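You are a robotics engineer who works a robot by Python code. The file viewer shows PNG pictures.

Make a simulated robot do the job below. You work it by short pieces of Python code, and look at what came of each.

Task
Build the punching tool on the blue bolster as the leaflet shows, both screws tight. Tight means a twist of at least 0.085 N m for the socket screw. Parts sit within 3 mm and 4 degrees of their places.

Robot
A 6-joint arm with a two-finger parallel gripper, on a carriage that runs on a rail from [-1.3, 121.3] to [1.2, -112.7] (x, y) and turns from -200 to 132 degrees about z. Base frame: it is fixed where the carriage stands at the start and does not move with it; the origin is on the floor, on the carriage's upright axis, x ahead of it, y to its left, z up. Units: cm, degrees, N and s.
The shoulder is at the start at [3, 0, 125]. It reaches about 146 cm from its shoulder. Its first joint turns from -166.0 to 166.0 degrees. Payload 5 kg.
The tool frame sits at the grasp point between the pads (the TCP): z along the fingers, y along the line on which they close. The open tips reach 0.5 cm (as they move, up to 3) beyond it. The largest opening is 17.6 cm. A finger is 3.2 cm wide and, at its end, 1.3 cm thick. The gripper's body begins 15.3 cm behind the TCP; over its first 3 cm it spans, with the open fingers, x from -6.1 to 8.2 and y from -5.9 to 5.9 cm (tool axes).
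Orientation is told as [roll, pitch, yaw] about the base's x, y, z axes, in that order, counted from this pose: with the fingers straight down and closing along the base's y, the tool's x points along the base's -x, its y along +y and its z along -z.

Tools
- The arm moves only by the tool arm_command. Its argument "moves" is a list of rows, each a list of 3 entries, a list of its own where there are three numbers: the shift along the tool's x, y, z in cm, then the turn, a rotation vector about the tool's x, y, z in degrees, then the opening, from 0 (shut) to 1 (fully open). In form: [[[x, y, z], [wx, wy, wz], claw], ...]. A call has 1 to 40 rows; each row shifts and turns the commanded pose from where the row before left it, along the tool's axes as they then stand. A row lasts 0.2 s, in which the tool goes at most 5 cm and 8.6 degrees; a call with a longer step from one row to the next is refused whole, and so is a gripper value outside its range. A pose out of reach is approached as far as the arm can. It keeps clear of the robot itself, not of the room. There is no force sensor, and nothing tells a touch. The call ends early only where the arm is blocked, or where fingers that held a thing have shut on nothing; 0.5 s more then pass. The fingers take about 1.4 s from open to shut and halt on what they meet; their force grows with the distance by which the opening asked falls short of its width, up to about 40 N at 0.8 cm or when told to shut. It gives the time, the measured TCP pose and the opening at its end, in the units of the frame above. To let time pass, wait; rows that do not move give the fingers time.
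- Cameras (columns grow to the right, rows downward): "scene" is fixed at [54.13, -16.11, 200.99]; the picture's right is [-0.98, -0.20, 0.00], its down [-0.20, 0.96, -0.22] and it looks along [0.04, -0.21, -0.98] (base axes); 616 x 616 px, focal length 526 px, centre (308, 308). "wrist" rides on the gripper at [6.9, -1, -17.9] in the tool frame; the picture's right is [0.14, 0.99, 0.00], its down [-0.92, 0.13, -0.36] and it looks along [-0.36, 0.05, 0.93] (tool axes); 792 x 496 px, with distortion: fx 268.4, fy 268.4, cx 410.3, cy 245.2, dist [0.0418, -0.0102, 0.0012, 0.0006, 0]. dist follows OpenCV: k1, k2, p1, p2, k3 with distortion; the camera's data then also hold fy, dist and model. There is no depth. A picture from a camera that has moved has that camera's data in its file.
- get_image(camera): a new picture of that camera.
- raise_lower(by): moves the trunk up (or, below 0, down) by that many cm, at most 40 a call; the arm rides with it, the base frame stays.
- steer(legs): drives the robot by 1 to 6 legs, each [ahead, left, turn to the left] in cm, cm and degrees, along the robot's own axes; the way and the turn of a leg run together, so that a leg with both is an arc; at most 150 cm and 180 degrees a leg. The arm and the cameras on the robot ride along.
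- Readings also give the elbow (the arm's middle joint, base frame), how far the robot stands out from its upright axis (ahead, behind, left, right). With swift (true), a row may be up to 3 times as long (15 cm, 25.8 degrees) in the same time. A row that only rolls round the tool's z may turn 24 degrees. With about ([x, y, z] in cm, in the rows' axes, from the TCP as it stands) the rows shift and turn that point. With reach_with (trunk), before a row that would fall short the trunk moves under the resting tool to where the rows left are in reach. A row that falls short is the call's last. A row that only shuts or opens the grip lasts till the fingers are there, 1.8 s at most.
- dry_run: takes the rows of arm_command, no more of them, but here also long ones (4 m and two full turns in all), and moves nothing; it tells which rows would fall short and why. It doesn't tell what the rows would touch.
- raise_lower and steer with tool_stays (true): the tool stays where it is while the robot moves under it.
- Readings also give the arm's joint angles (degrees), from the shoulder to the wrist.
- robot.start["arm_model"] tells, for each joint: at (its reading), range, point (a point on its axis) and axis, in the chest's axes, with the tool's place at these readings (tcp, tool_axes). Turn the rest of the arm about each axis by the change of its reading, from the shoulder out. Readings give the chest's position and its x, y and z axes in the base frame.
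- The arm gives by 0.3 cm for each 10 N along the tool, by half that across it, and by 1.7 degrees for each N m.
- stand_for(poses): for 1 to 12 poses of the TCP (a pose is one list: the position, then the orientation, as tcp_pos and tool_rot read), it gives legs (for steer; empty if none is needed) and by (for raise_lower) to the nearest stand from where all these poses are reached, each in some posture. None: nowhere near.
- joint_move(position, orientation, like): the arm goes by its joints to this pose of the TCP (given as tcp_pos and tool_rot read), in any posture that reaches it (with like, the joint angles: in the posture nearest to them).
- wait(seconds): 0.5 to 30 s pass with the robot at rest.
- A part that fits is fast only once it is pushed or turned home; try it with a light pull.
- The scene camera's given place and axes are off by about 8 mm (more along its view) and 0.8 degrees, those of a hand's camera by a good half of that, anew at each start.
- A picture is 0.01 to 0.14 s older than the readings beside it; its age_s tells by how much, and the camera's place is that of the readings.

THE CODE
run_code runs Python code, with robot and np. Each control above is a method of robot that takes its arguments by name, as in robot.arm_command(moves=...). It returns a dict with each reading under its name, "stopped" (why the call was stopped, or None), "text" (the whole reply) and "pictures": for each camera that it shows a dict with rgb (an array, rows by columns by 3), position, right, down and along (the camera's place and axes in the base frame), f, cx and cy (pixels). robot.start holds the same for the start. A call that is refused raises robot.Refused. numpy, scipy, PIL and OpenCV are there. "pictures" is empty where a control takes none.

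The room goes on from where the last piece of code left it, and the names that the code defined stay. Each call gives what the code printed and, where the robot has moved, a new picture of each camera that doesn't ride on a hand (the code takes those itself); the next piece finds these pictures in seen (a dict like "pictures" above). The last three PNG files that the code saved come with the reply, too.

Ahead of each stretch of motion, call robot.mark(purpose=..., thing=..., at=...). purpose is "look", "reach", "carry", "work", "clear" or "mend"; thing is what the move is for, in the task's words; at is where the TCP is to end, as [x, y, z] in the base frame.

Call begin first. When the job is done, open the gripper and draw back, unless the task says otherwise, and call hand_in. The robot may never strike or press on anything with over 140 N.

Request:
begin()

```text
The code runs in /workdir/runs/start0.
t: 0.0
tcp_pos: [16.65, -63.92, 104.77]
tool_rot: [0.0, 0.1, 0.1]
gripper_width: 17.58
joint angles: [77.8, 32.8, 0.0, 118.6, 0.0, 28.7, -77.8]
elbow: [11.28, -38.04, 176.76]
trunk travel left (down, up): [-21.7, 13.3]
robot x, y, heading: [-0.02, -0.56, -0.0]
stands out: [24.7, 24.7, 144.4, 135.9]
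chest position: [0.02, -0.01, 125.1]
chest axes: [[1.0, 0.0, 0.0], [0.0, 1.0, 0.0], [0.0, 0.0, 1.0]]
at 0 s; pictures: scene
```

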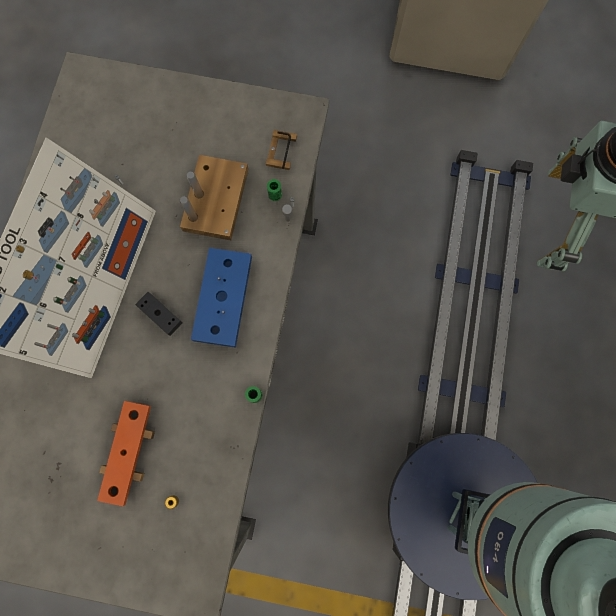

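```python
from PIL import Image
import cv2, json
s=robot.start
for k,v in s.items():
    if k not in('pictures',): print(k, v)
for c,p in s['pictures'].items():
    print(c,{k:v for k,v in p.items() if k!='rgb'})
im=s['pictures']['scene']['rgb']
def crop(im,x0,y0,x1,y1,sc,name):
    c=im[y0:y1,x0:x1]
    c=cv2.resize(c,None,fx=sc,fy=sc,interpolation=cv2.INTER_CUBIC)
    Image.fromarray(c).save(name)
crop(im,0,120,180,390,5,'a.png')
crop(im,120,110,330,420,4,'b.png')
w=robot.get_image(camera='wrist')
print(w['text'])
Image.fromarray(w['pictures']['wrist']['rgb']).save('w.png')
print({k:v for k,v in w['pictures']['wrist'].items() if k!='rgb'})
```

```text
stopped None
text t: 0.0
tcp_pos: [16.65, -63.92, 104.77]
tool_rot: [0.0, 0.1, 0.1]
gripper_width: 17.58
joint angles: [77.8, 32.8, 0.0, 118.6, 0.0, 28.7, -77.8]
elbow: [11.28, -38.04, 176.76]
trunk travel left (down, up): [-21.7, 13.3]
robot x, y, heading: [-0.02, -0.56, -0.0]
stands out: [24.7, 24.7, 144.4, 135.9]
chest position: [0.02, -0.01, 125.1]
chest axes: [[1.0, 0.0, 0.0], [0.0, 1.0, 0.0], [0.0, 0.0, 1.0]]
t 0.0
tcp_pos [16.65, -63.92, 104.77]
tool_rot [0.0, 0.1, 0.1]
gripper_width 17.58
joint angles [77.8, 32.8, 0.0, 118.6, 0.0, 28.7, -77.8]
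elbow [11.28, -38.04, 176.76]
trunk travel left (down, up) [-21.7, 13.3]
robot x, y, heading [-0.02, -0.56, -0.0]
stands out [24.7, 24.7, 144.4, 135.9]
chest position [0.02, -0.01, 125.1]
chest axes [[1.0, 0.0, 0.0], [0.0, 1.0, 0.0], [0.0, 0.0, 1.0]]
arm_model {'at': [77.84, 32.79, 0.0, 118.56, -0.01, 28.65, -77.83], 'range': [[-164.0, 164.0], [-84.0, 118.0], [0.0, 0.0], [2.0, 147.0], [-164.0, 164.0], [-115.0, 115.0], [-172.0, 172.0]], 'point': [[3.0, 0.0, -17.8], [3.0, 0.0, 0.0], [5.22, -10.32, 16.38], [11.21, -38.09, 52.17], [13.56, -49.0, 41.12], [16.79, -64.0, 13.05], [16.79, -64.0, 6.05]], 'axis': [[0.0, 0.0, -1.0], [0.9776, 0.2107, 0.0], [0.0, 0.0, 0.0], [0.9776, 0.2107, 0.0], [0.101, -0.4688, -0.8775], [0.9775, 0.2108, -0.0001], [-0.0001, 0.0, -1.0]], 'slides': [False, False, False, False, False, False, False], 'tcp': [16.79, -64.0, -20.25], 'tool_axes': [[-1.0, 0.0, 0.0001], [0.0, 1.0, 0.0], [-0.0001, 0.0, -1.0]]}
scene {'position': array([ 54.13, -16.11, 200.99]), 'right': array([-0.9793, -0.2024,  0.    ]), 'down': array([-0.1976,  0.9558, -0.2176]), 'along': array([ 0.044 , -0.2131, -0.976 ]), 'f': 526.3, 'cx': 308.0, 'cy': 308.0, 'age_s': 0.083}
wrist {'position': array([  9.81, -65.07, 122.62]), 'right': array([-1.388e-01,  9.903e-01,  5.000e-04]), 'down': array([0.9232, 0.1292, 0.362 ]), 'along': array([ 0.3584,  0.0507, -0.9322]), 'f': 268.4, 'cx': 410.3, 'cy': 245.2, 'fy': 268.4, 'dist': array([ 0.0418, -0.0102,  0.0012,  0.0006,  0.    ]), 'model': 'radial', 'age_s': 0.09}
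taken
{'position': array([  9.81, -65.07, 122.62]), 'right': array([-1.388e-01,  9.903e-01,  5.000e-04]), 'down': array([0.9232, 0.1292, 0.362 ]), 'along': array([ 0.3584,  0.0507, -0.9322]), 'f': 268.4, 'cx': 410.3, 'cy': 245.2, 'fy': 268.4, 'dist': array([ 0.0418, -0.0102,  0.0012,  0.0006,  0.    ]), 'model': 'radial', 'age_s': 0.09}
at 0 s; pictures: a.png, b.png, w.png
```

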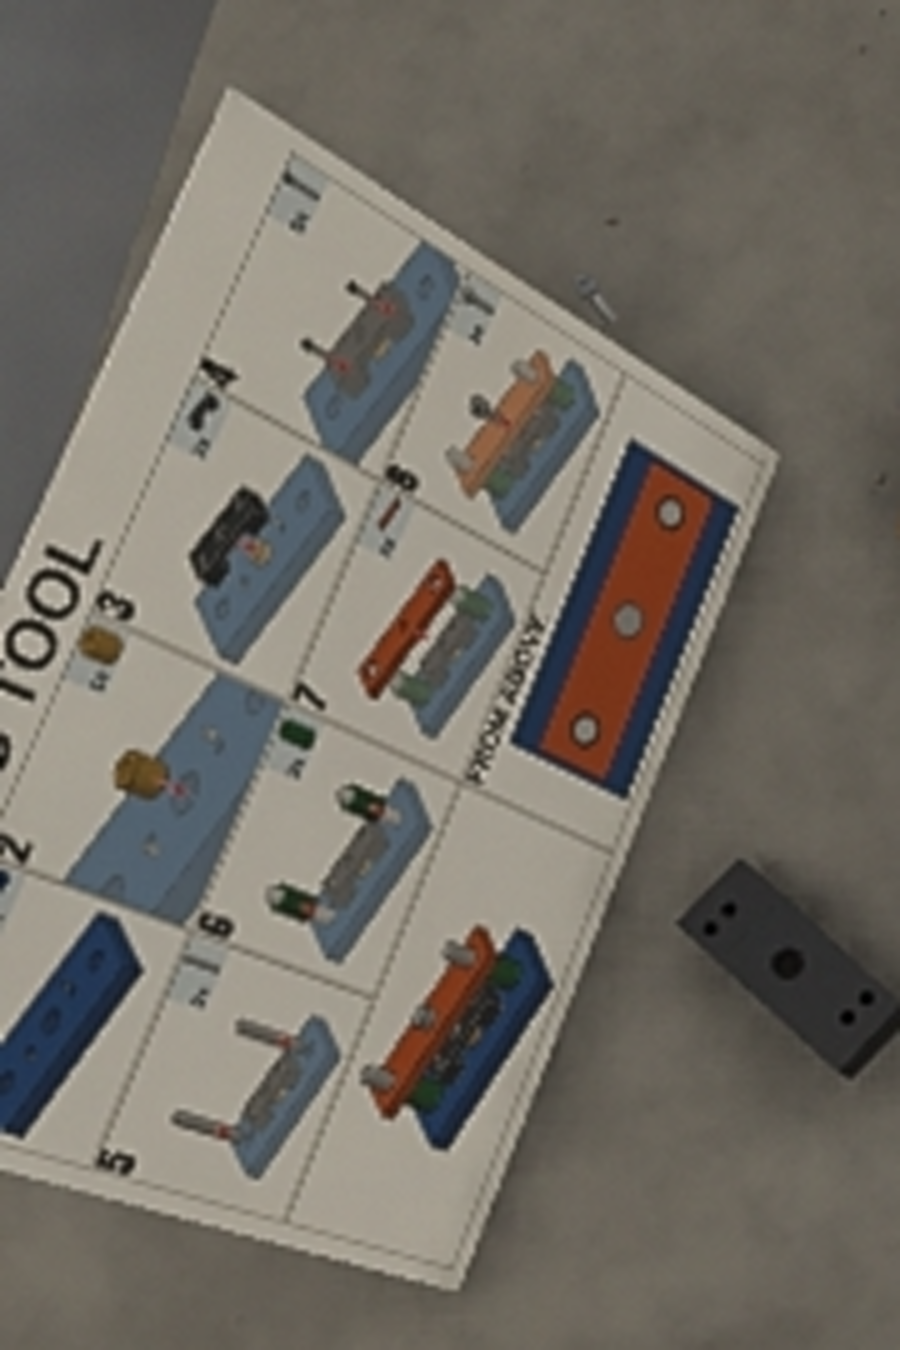

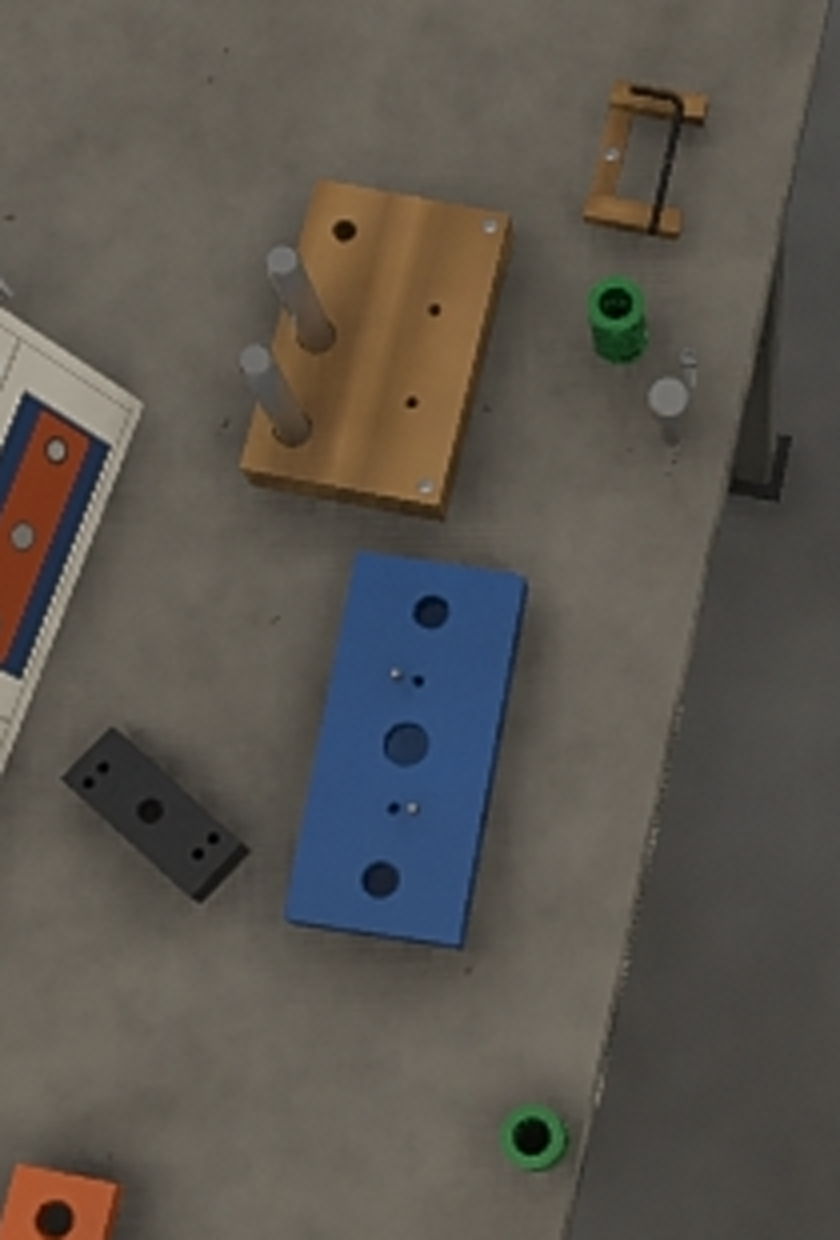

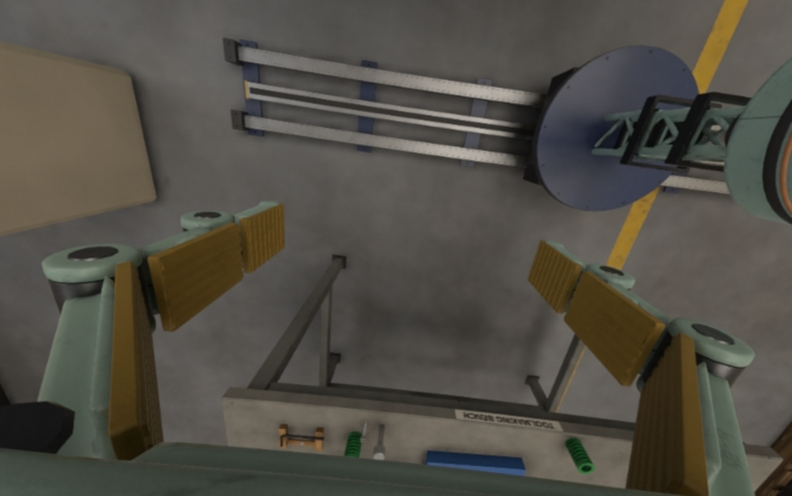

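```python
ims=[robot.get_image(camera='scene')['pictures']['scene']['rgb'].astype(float) for i in range(12)]
S0=np.mean(ims,0).astype(np.uint8)
print(np.abs(ims[0]-ims[1]).mean())
crop(S0,250,120,320,235,10,'a.png')
crop(S0,80,380,280,520,5,'b.png')
L=S0[120:390,0:180]
L=cv2.resize(L,None,fx=6,fy=6,interpolation=cv2.INTER_CUBIC)
Image.fromarray(np.rot90(L,-1)).save('c.png')
```

```text
0.816732374768089
at 0 s; pictures: a.png, b.png, c.png
```

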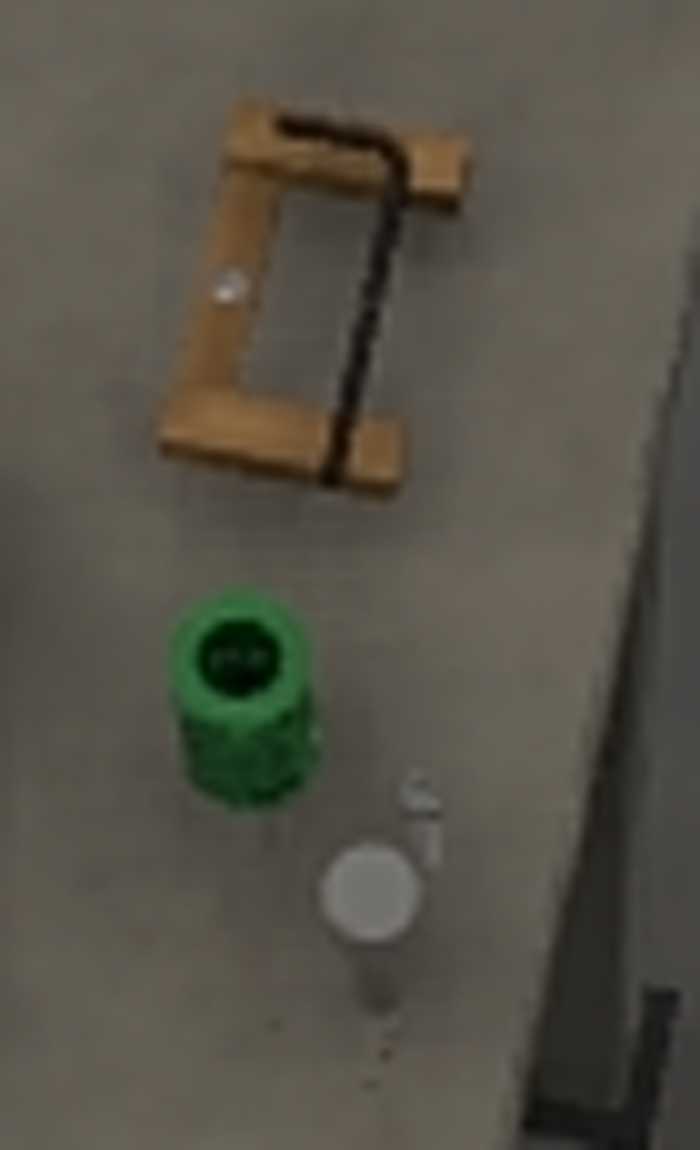

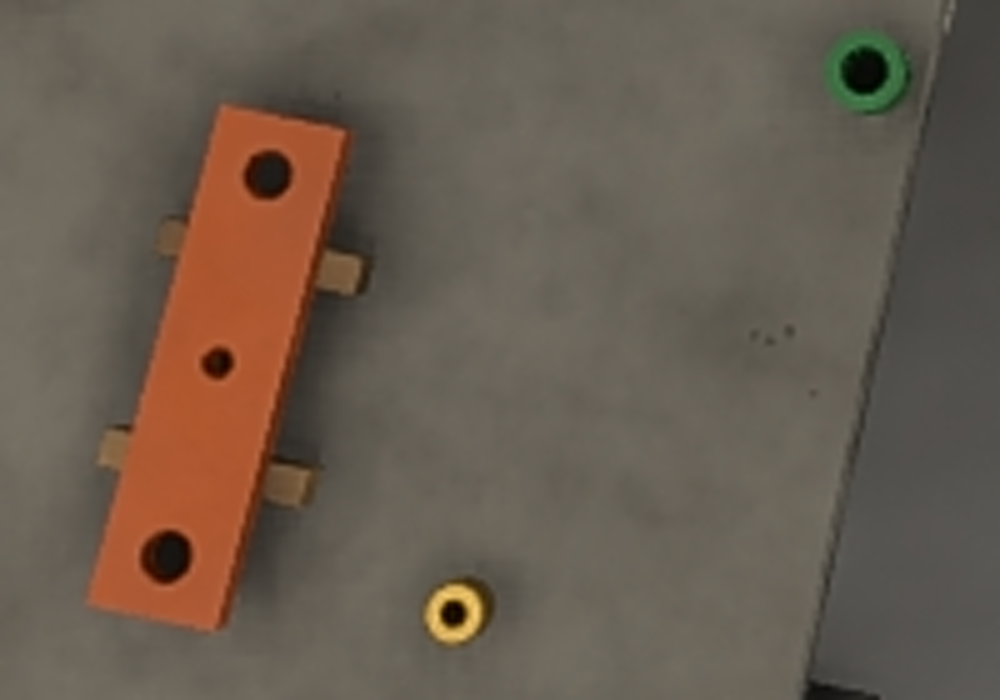

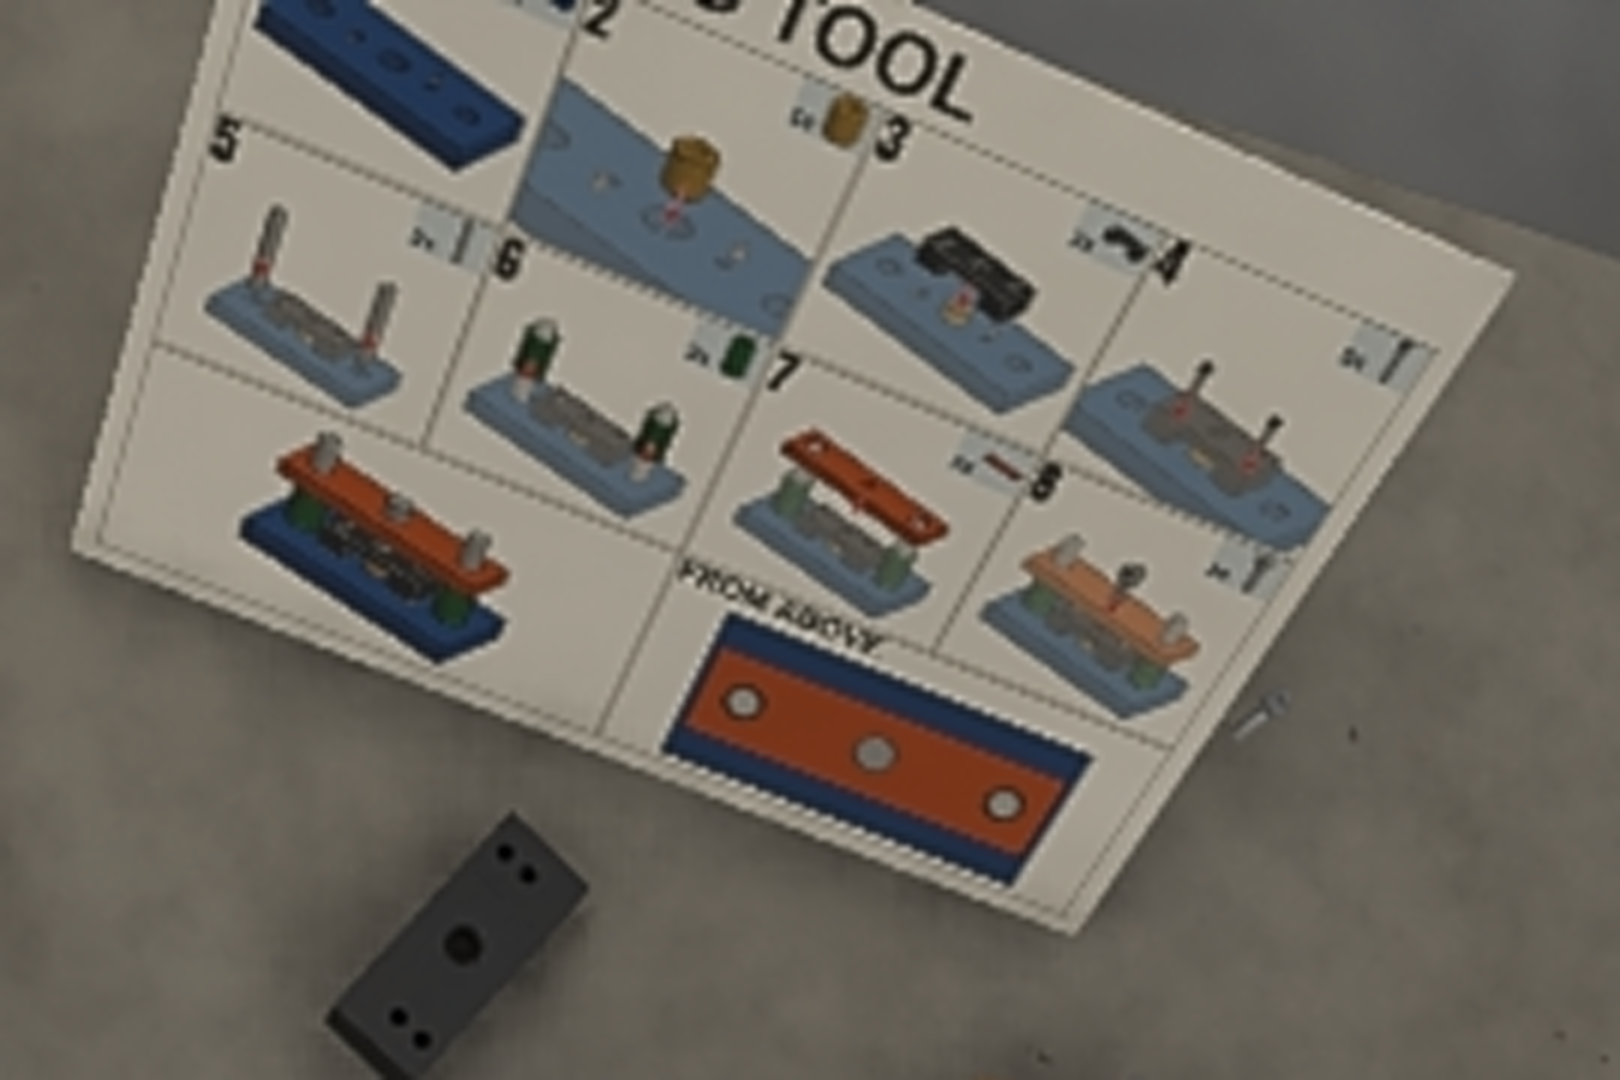

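```python
from scipy.spatial.transform import Rotation as Rot
from scipy.optimize import least_squares
np.set_printoptions(precision=2,suppress=True)
def snap(cam,n=6):
    rs=[robot.get_image(camera=cam) for i in range(n)]
    p=dict(rs[-1]['pictures'][cam])
    p['rgb']=np.mean([r['pictures'][cam]['rgb'].astype(float) for r in rs],0).round().astype(np.uint8)
    return p
def ray(p,u,v):
    if 'dist' in p:
        K=np.array([[p['f'],0,p['cx']],[0,p['fy'],p['cy']],[0,0,1]])
        x,y=cv2.undistortPointsIter(np.array([[[u,v]]],float),K,np.array(p['dist']),None,None,(3,100,1e-10))[0,0]
    else:
        x,y=(u-p['cx'])/p['f'],(v-p['cy'])/p['f']
    d=p['right']*x+p['down']*y+p['along']
    return np.array(p['position'],float),d/np.linalg.norm(d)
def proj(p,P):
    P=np.atleast_2d(P)-p['position']
    z=P@p['along'];x=P@p['right']/z;y=P@p['down']/z
    if 'dist' in p:
        k1,k2,p1,p2,k3=p['dist'];r2=x*x+y*y;rad=1+k1*r2+k2*r2*r2+k3*r2**3
        x,y=x*rad+2*p1*x*y+p2*(r2+2*x*x),y*rad+p1*(r2+2*y*y)+2*p2*x*y
    return np.stack([x*p['f']+p['cx'],y*p['f']+p['cy']],1).squeeze()
def onz(p,u,v,z):
    o,d=ray(p,u,v);return o+d*(z-o[2])/d[2]
def tri(obs):
    A=np.zeros((3,3));b=np.zeros(3);rs=[ray(*o) for o in obs]
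    for o,d in rs:
        M=np.eye(3)-np.outer(d,d);A+=M;b+=M@o
    X=np.linalg.solve(A,b)
    return X,[round(float(np.linalg.norm(np.cross(X-o,d))),2) for o,d in rs]
from PIL import ImageDraw
def zoom(p,x0,y0,x1,y1,sc,name,step=10,gain=1.0,marks=None,gamma=1.0):
    im=p['rgb'] if isinstance(p,dict) else p
    c=im[y0:y1,x0:x1].astype(np.float32)/255
    c=np.clip(c*gain,0,1)**gamma
    c=cv2.resize(c,None,fx=sc,fy=sc,interpolation=cv2.INTER_CUBIC)
    I=Image.fromarray((np.clip(c,0,1)*255).astype(np.uint8));D=ImageDraw.Draw(I)
    for x in range((x0+step-1)//step*step,x1,step):
        X=(x-x0+.5)*sc;D.line([X,0,X,8],fill='yellow');D.text((X+2,8),str(x),fill='yellow')
        for y in range((y0+step-1)//step*step,y1,step):
            Y=(y-y0+.5)*sc;D.point([(X,Y),(X+1,Y),(X-1,Y),(X,Y+1),(X,Y-1)],fill='yellow')
    for y in range((y0+step-1)//step*step,y1,step):
        Y=(y-y0+.5)*sc;D.line([0,Y,8,Y],fill='yellow');D.text((10,Y-5),str(y),fill='yellow')
    if marks is not None:
        for u,v in np.atleast_2d(marks):
            X=(u-x0+.5)*sc;Y=(v-y0+.5)*sc;D.ellipse([X-1,Y-1,X+1,Y+1],fill='red')
    I.save(name)
SC0=snap('scene',10);W0=snap('wrist',10)
zoom(W0,210,370,420,480,7,'a.png')
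zoom(W0,410,390,620,490,7,'b.png')
zoom(SC0,170,80,340,260,6,'c.png')
```

```text
at 0 s; pictures: a.png, b.png, c.png
```

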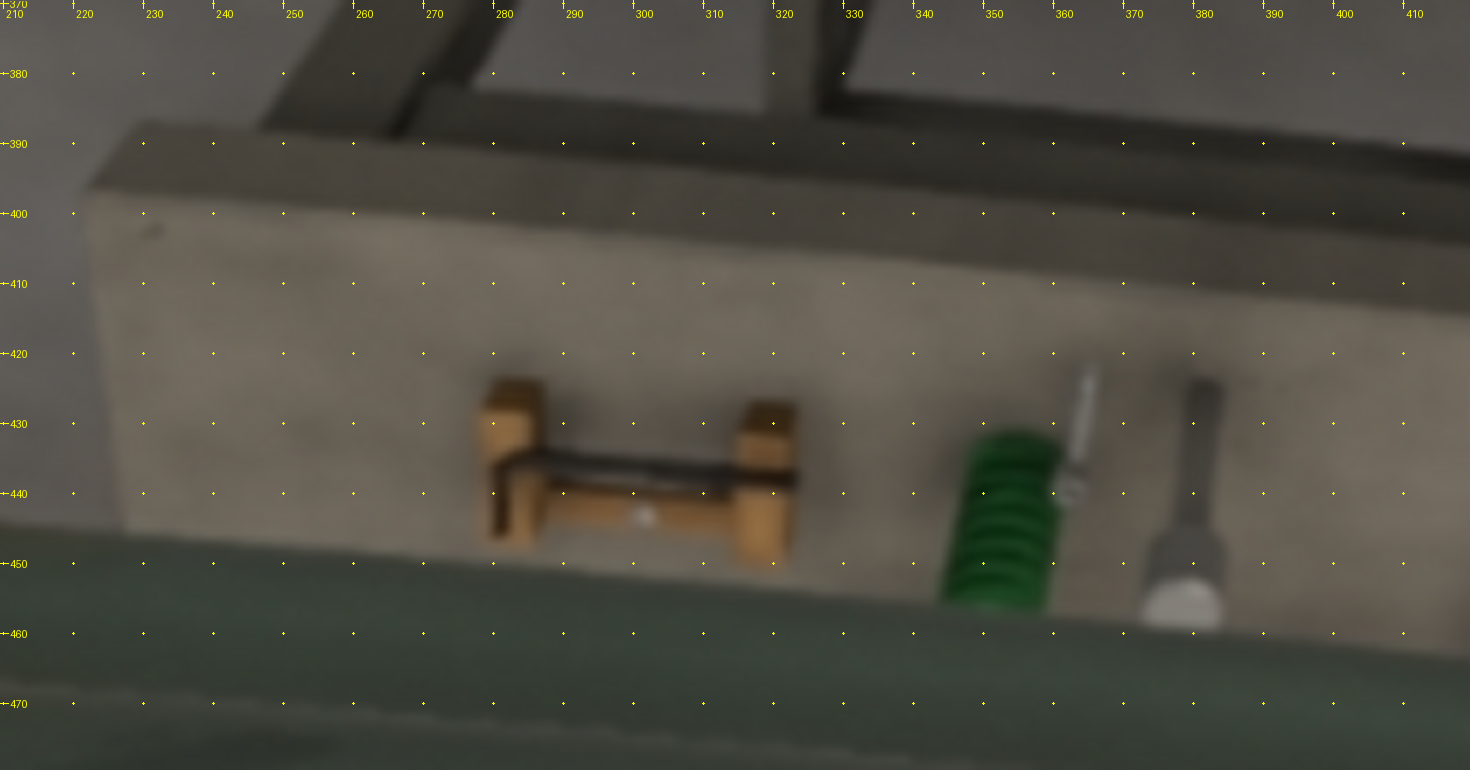

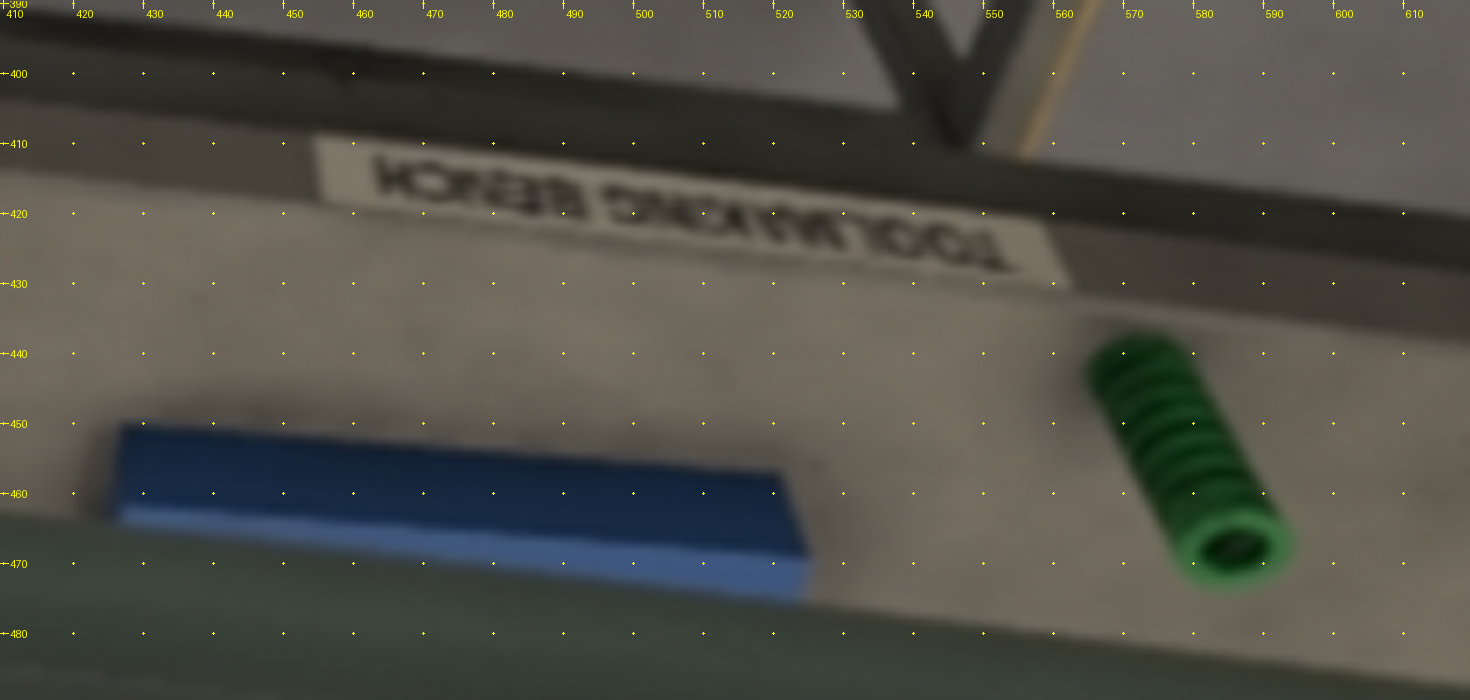

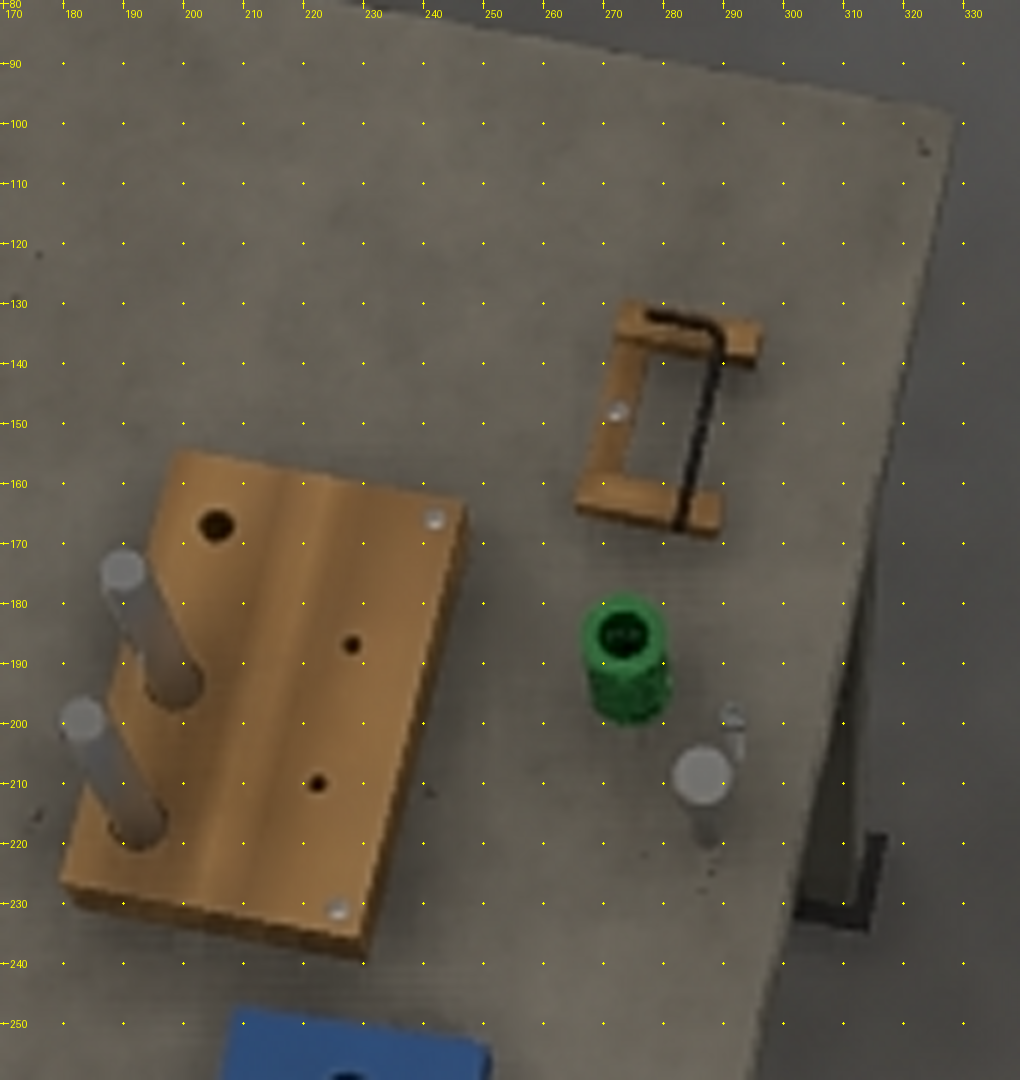

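```python
pairs={'corner':((328.5,98.5),(221.5,396.5)),'spot':((323.3,104.3),(231.5,402.6)),'rackscrew':((272.3,148),(301.5,443)),
'punchtop':((286.5,208.6),(378.4,456.5)),'punchbot':((287.3,218.6),(381.7,425)),'screwtop':((291.5,198.5),(362.2,440)),'screwbot':((292.5,206),(365.3,422.5)),
'spring2top':((252.8,394),(586,467.8)),'keyend':((282.3,168),(323.5,438)),'keyshort':((277,132),(281,446)),'bolcorner':((251.3,253.5),(426.8,462))}
for k,(a,b) in pairs.items(): print(k,*tri([(SC0,*a),(W0,*b)]))
zoom(SC0,120,235,270,360,8,'a.png')
zoom(SC0,90,160,170,230,12,'b.png')
```

```text
corner [ 65.63 -97.67  80.03] [0.2, 0.2]
spot [ 66.56 -95.44  80.49] [0.21, 0.21]
rackscrew [ 76.6  -80.6   80.98] [0.12, 0.12]
punchtop [ 68.94 -63.15  86.93] [0.03, 0.03]
punchbot [ 68.99 -63.17  80.7 ] [0.02, 0.02]
screwtop [ 68.63 -66.89  84.4 ] [0.03, 0.03]
screwbot [ 68.46 -66.71  80.81] [0.1, 0.1]
spring2top [ 67.3  -20.35  85.91] [0.24, 0.24]
keyend [ 72.85 -75.42  81.92] [0.02, 0.02]
keyshort [ 76.2  -84.55  82.12] [0.08, 0.08]
bolcorner [ 75.18 -52.09  83.29] [0.15, 0.15]
at 0 s; pictures: a.png, b.png
```

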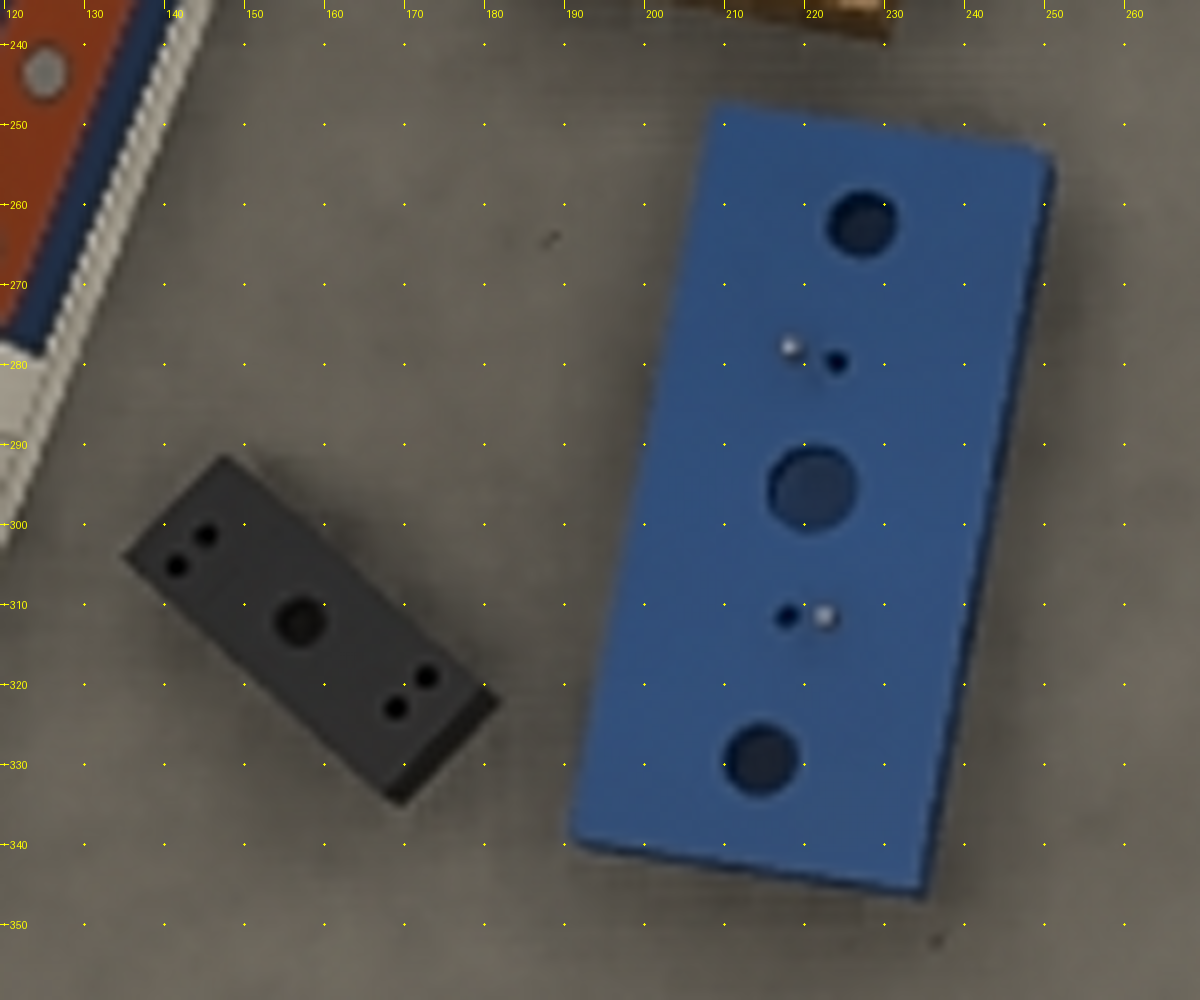

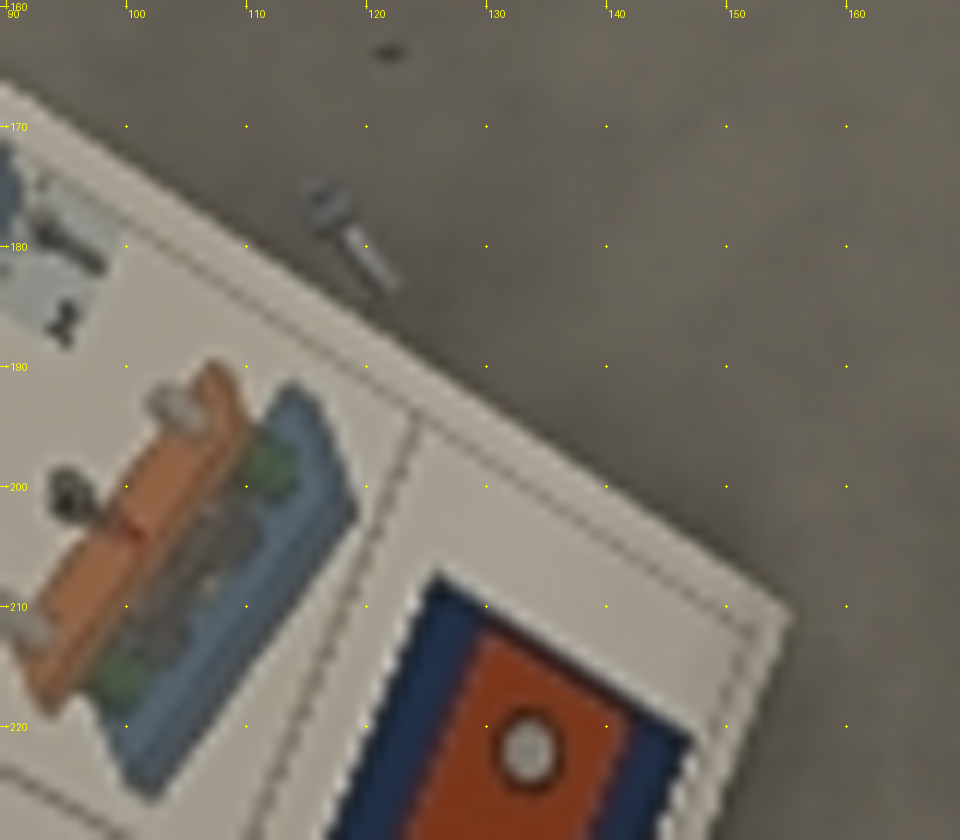

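```python
T=80.4
pts={'bol c':(221,295.5,83),'pilholeA':(227.3,262.4,83),'pilholeB':(214.6,329.4,83),'tapA':(224,279.7,83),'tapB':(217.8,311.4,83),'dowA':(218.3,277.8,84),'dowB':(222.5,311.4,84),
'bol1':(208.5,247,83),'bol2':(251,253.3,83),'bol3':(234.5,345.7,83),'bol4':(190.5,339,83),
'strip c':(157,312.2,83),'s1':(145.3,301.3,83),'s2':(141.5,305.2,83),'s3':(172.7,319,83),'s4':(169,323,83),'sc1':(147.5,291,83),'sc2':(134.5,304,83),'sc3':(167,334,83),
'screw2':(122,183,T),'bush':(170.5,502,83),'top c':(123,452.3,83),'topA':(133,414.5,83),'topB':(113,491,83),'pil1':(198.5,193,83.5),'pil2':(192.4,216.5,83.5),'spr1':(273.3,185,86),'spr2':(252.8,394,86),
'leafA':(155.5,211,T),'leafB':(91.5,377.5,T),'tableFar':(67,53,T)}
for k,v in pts.items(): print(k,onz(SC0,*v))
for z in (85,90,95,100,105,110): print(z,onz(SC0,46,137.5,z),onz(SC0,189.8,174.4,z),onz(SC0,116.3,176,z))
```

```text
bol c [ 79.72 -40.7   83.  ]
pilholeA [ 80.18 -48.76  83.  ]
pilholeB [ 79.26 -32.68  83.  ]
tapA [ 79.94 -44.52  83.  ]
tapB [ 79.55 -36.9   83.  ]
dowA [ 81.12 -44.46  84.  ]
dowB [ 78.29 -36.94  84.  ]
bol1 [ 85.41 -51.55  83.  ]
bol2 [ 75.24 -52.06  83.  ]
bol3 [ 73.95 -29.96  83.  ]
bol4 [ 84.08 -29.43  83.  ]
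strip c [ 93.16 -33.9   83.  ]
s1 [ 96.47 -35.83  83.  ]
s2 [ 97.08 -34.77  83.  ]
s3 [ 89.22 -33.09  83.  ]
s4 [ 89.81 -32.02  83.  ]
sc1 [ 96.63 -38.3   83.  ]
sc2 [ 98.73 -34.72  83.  ]
sc3 [ 89.6  -29.46  83.  ]
screw2 [111.15 -64.2   80.4 ]
bush [79.49  5.35 83.  ]
top c [92.19 -2.43 83.  ]
topA [ 92.26 -10.6   83.  ]
topB [92.07  5.68 83.  ]
pil1 [ 90.94 -64.18  83.5 ]
pil2 [ 90.88 -58.04  83.5 ]
spr1 [ 73.36 -68.7   86.  ]
spr2 [ 67.14 -20.17  86.  ]
leafA [101.05 -58.71  80.4 ]
leafB [104.63 -16.54  80.4 ]
tableFar [135.6  -96.94  80.4 ]
85 [130.41 -70.16  85.  ] [ 93.7  -67.79  85.  ] [110.81 -63.83  85.  ]
90 [127.12 -67.83  90.  ] [ 91.99 -65.56  90.  ] [108.37 -61.77  90.  ]
95 [123.84 -65.5   95.  ] [ 90.29 -63.34  95.  ] [105.92 -59.72  95.  ]
100 [120.55 -63.17 100.  ] [ 88.58 -61.11 100.  ] [103.48 -57.66 100.  ]
105 [117.26 -60.84 105.  ] [ 86.87 -58.88 105.  ] [101.04 -55.6  105.  ]
110 [113.97 -58.51 110.  ] [ 85.17 -56.65 110.  ] [ 98.59 -53.55 110.  ]
at 0 s; pictures: none, as the robot has not moved
```

```python
zoom(W0,130,185,300,340,7,'a.png',gain=1.5)
zoom(W0,515,225,685,395,7,'b.png',gain=1.5)
```

```text
at 0 s; pictures: a.png, b.png
```

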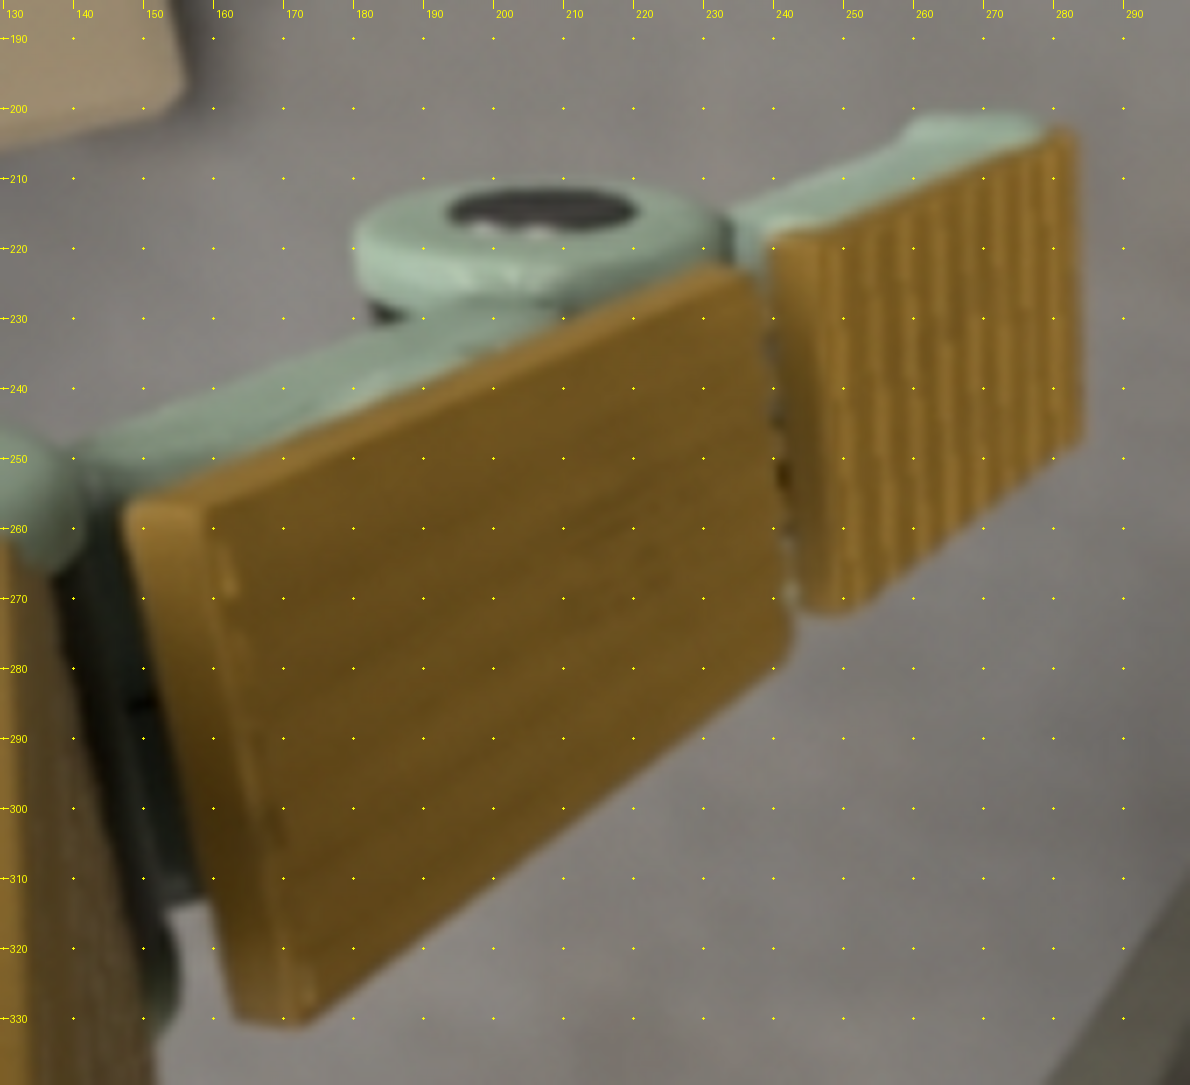

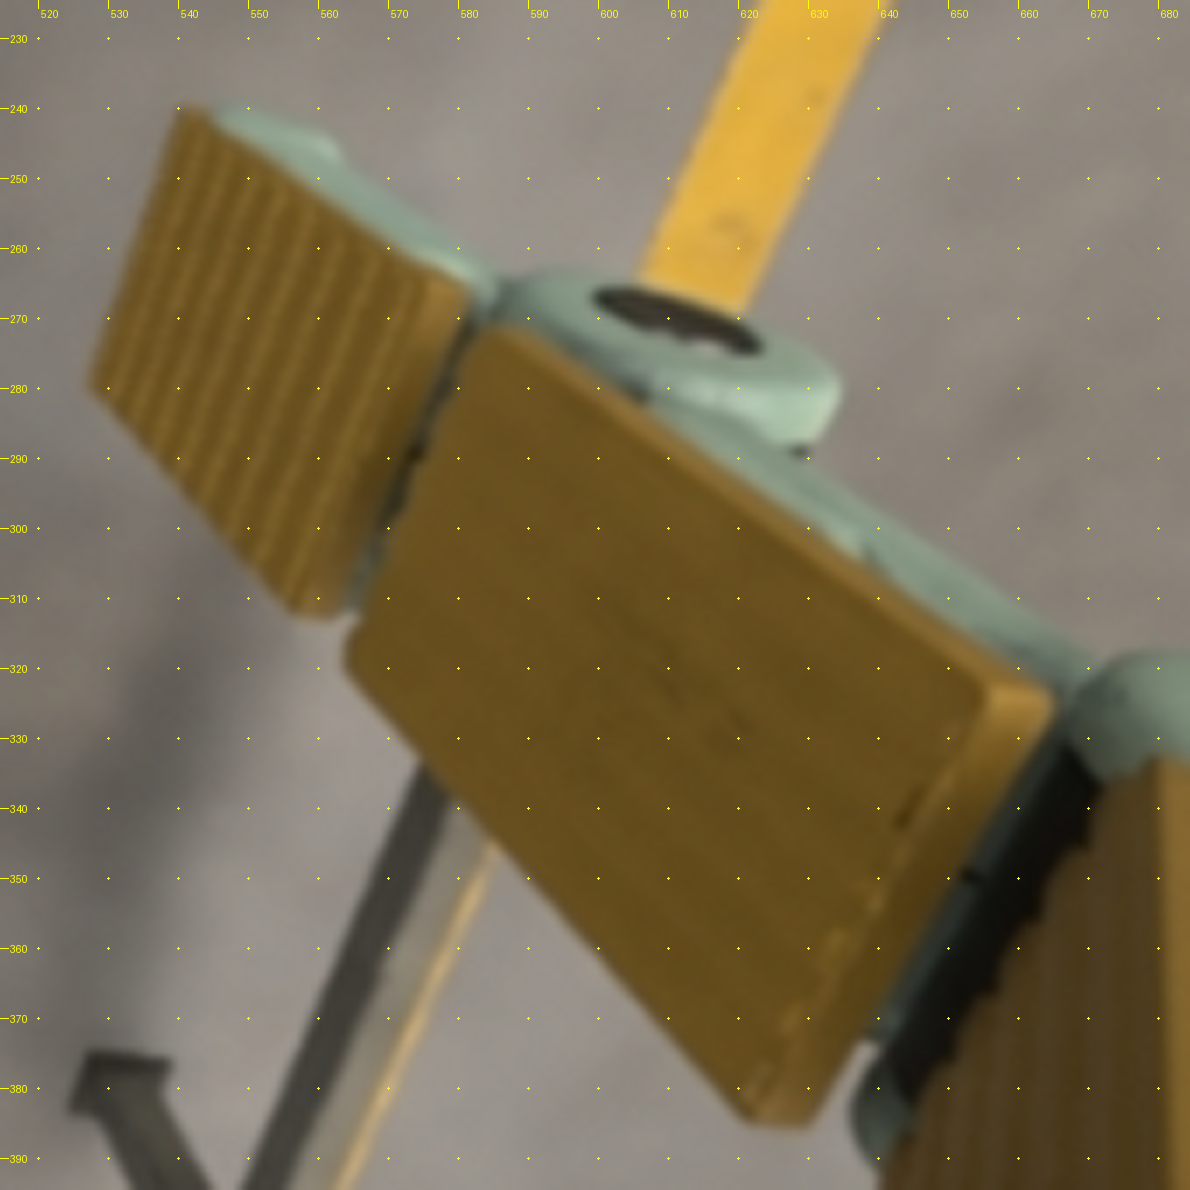

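```python
R0=np.diag([-1.,1,-1])
def Rof(rpy): return Rot.from_euler('xyz',rpy,degrees=True).as_matrix()@R0
def rpyof(R): return Rot.from_matrix(R@R0).as_euler('xyz',degrees=True)
Rt=Rof(s['tool_rot']);pt=np.array(s['tcp_pos'])
CT=dict(W0);CT['position']=Rt.T@(W0['position']-pt)
for k in('right','down','along'):CT[k]=Rt.T@W0[k]
np.set_printoptions(precision=3,suppress=True)
print({k:CT[k] for k in('position','right','down','along')})
def ony(p,u,v,y):
    o,d=ray(p,u,v);return o+d*(y-o[1])/d[1]
for uv in[(283.5,202),(284.5,248),(247,219),(253,272),(237.5,224),(243.5,278),(160,257.5),(174,331)]:print(ony(CT,*uv,-8.79))
for uv in[(540,239),(526.5,280),(575.5,264.5),(556,312.5),(582,271),(563,319.5),(655,323),(620.5,385)]:print(ony(CT,*uv,8.79))
print([m for m in dir(robot) if not m.startswith('_')])
print(w.keys())
```

```text
{'position': array([  6.873,  -1.138, -17.838]), 'right': array([ 0.137,  0.991, -0.   ]), 'down': array([-0.923,  0.128, -0.364]), 'along': array([-0.36 ,  0.05 ,  0.932])}
[ 1.997 -8.79  -0.402]
[-1.225 -8.79  -0.49 ]
[ 2.025 -8.79  -4.563]
[-1.067 -8.79  -4.416]
[ 2.002 -8.79  -5.359]
[-0.964 -8.79  -5.294]
[ 2.117 -8.79  -9.54 ]
[-0.821 -8.79  -9.588]
[1.669 8.79  0.068]
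[-1.606  8.79   0.037]
[ 1.725  8.79  -4.201]
[-1.482  8.79  -4.17 ]
[ 1.648  8.79  -4.842]
[-1.427  8.79  -4.908]
[ 1.738  8.79  -9.278]
[-1.389  8.79  -9.277]
['Refused', 'start']
dict_keys(['stopped', 'text', 'taken', 'pictures'])
at 0 s; pictures: none, as the robot has not moved
```

```python
from scipy.spatial.transform import Slerp
CMD={'p':np.array([16.75,-63.97,104.8]),'R':Rof([0,0,0]),'g':1.0}
LOG=[];VIEWS={}
def plan(wps,vmax=4.5,wmax=8.0,blend=4.0,ease=True,start=None):
    # wps: list of (pos,rpy or R or None,g or None)
    st=start or CMD
    P=[st['p'].copy()];Rs=[st['R'].copy()];G=[st['g']]
    for w in wps:
        p,r,g=(list(w)+[None,None])[:3]
        P.append(P[-1].copy() if p is None else np.array(p,float))
        Rs.append(Rs[-1] if r is None else (Rof(r) if np.ndim(r)==1 else np.array(r)))
        G.append(G[-1] if g is None else g)
    P=np.array(P)
    d=[max(np.linalg.norm(P[i+1]-P[i])/vmax,np.degrees(Rot.from_matrix(Rs[i].T@Rs[i+1]).magnitude())/wmax,1e-3) for i in range(len(P)-1)]
    S=np.r_[0,np.cumsum(d)];sl=Slerp(S,Rot.from_matrix(np.array(Rs)))
    lin=lambda s:np.array([np.interp(s,S,P[:,k]) for k in range(3)])
    def pos(s):
        for i in range(1,len(P)-1):
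            b=min(blend/vmax,d[i-1]/2,d[i]/2)
            if b>0 and abs(s-S[i])<b:
                t=(s-S[i]+b)/(2*b);return (1-t)**2*lin(S[i]-b)+2*t*(1-t)*P[i]+t*t*lin(S[i]+b)
        return lin(s)
    n=1
    while True:
        wts=np.array([min(1,(i+1)/2.2,(n-i)/2.6) if ease else 1 for i in range(n)],float)
        if wts.sum()>=S[-1]-1e-9:break
        n+=1
    ss=np.minimum(np.cumsum(wts)/wts.sum()*S[-1],S[-1])
    return [(pos(x),sl(x).as_matrix(),float(np.interp(x,S,G))) for x in ss]
def torows(poses,start=None):
    st=start or CMD
    p,R=st['p'],st['R'];rows=[]
    for q,Q,g in poses:
        rows.append([(R.T@(q-p)).tolist(),Rot.from_matrix(R.T@Q).as_rotvec(degrees=True).tolist(),float(g)]);p,R=q,Q
    return rows
def report(r):
    global LAST
    LAST=r
    dp=np.array(r['tcp_pos'])-CMD['p'];dr=Rot.from_matrix(Rof(r['tool_rot'])@CMD['R'].T).as_rotvec(degrees=True)
    LOG.append((r['t'],CMD['p'].copy(),CMD['R'].copy(),dp,dr))
    print('t',r['t'],'tcp',r['tcp_pos'],'rot',r['tool_rot'],'w',r['gripper_width'],'dp',dp.round(2),'dr',dr.round(2),'J',r['joint angles'],'STOP '+str(r['stopped']) if r['stopped'] else '')
    if r['stopped']:print(r['text'])
def run(poses,**kw):
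    for i in range(0,len(poses),40):
        ch=poses[i:i+40]
        r=robot.arm_command(moves=torows(ch),**kw)
        CMD['p'],CMD['R'],CMD['g']=ch[-1][0].copy(),ch[-1][1].copy(),ch[-1][2]
        report(r)
        if r['stopped']:raise RuntimeError('stopped')
    return r
def go(wps,**kw): return run(plan(wps,**kw))
def grip(g):
    return run([(CMD['p'].copy(),CMD['R'].copy(),g)])
def view(name,n=6,save=True):
    p=snap('wrist',n);p['cmd']=(CMD['p'].copy(),CMD['R'].copy());p['read']=(np.array(LAST['tcp_pos']),Rof(LAST['tool_rot']));p['w']=LAST['gripper_width']
    VIEWS[name]=p
    if save: zoom(p,0,0,792,496,2,name+'.png',step=50,gain=1.3)
    return p
LAST=s
W0['cmd']=(CMD['p'].copy(),CMD['R'].copy());W0['read']=(pt,Rt);W0['w']=17.58;VIEWS['w0']=W0
print(robot.dry_run(moves=torows(plan([([70,-40,102],[0,0,0],.45),([79.5,3,95],None,.35),([79.5,5.4,84],None,.35)])))['text'])
robot.mark(purpose='reach',thing='yellow die bush',at=[79.5,5.4,84.5])
r=go([([70,-40,102],[0,0,0],.5)])
print(r['text']);print(r['pictures'].keys())
v=view('w1')
```

```text
every row is in reach
t 3.7 tcp [70.12, -40.1, 101.83] rot [-0.3, 0.3, 0.0] w 8.72 dp [ 0.12 -0.1  -0.17] dr [-0.3  0.3  0. ] J [30.7, 41.9, 0.0, 101.7, -0.6, 36.5, -30.2] 
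t: 3.7
tcp_pos: [70.12, -40.1, 101.83]
tool_rot: [-0.3, 0.3, 0.0]
gripper_width: 8.72
joint angles: [30.7, 41.9, 0.0, 101.7, -0.6, 36.5, -30.2]
elbow: [43.09, -23.66, 170.43]
joints allow a turn about the tool's z of: [200.0, -140.0]
trunk travel left (down, up): [-21.7, 13.3]
robot x, y, heading: [-0.02, -0.56, -0.0]
stands out: [77.5, 24.7, 144.4, 135.9]
chest position: [0.04, -0.02, 125.1]
chest axes: [[1.0, 0.0, -0.0001], [0.0, 1.0, 0.0], [0.0001, 0.0, 1.0]]
dict_keys([])
at 4 s; pictures: scene, w1.png
```

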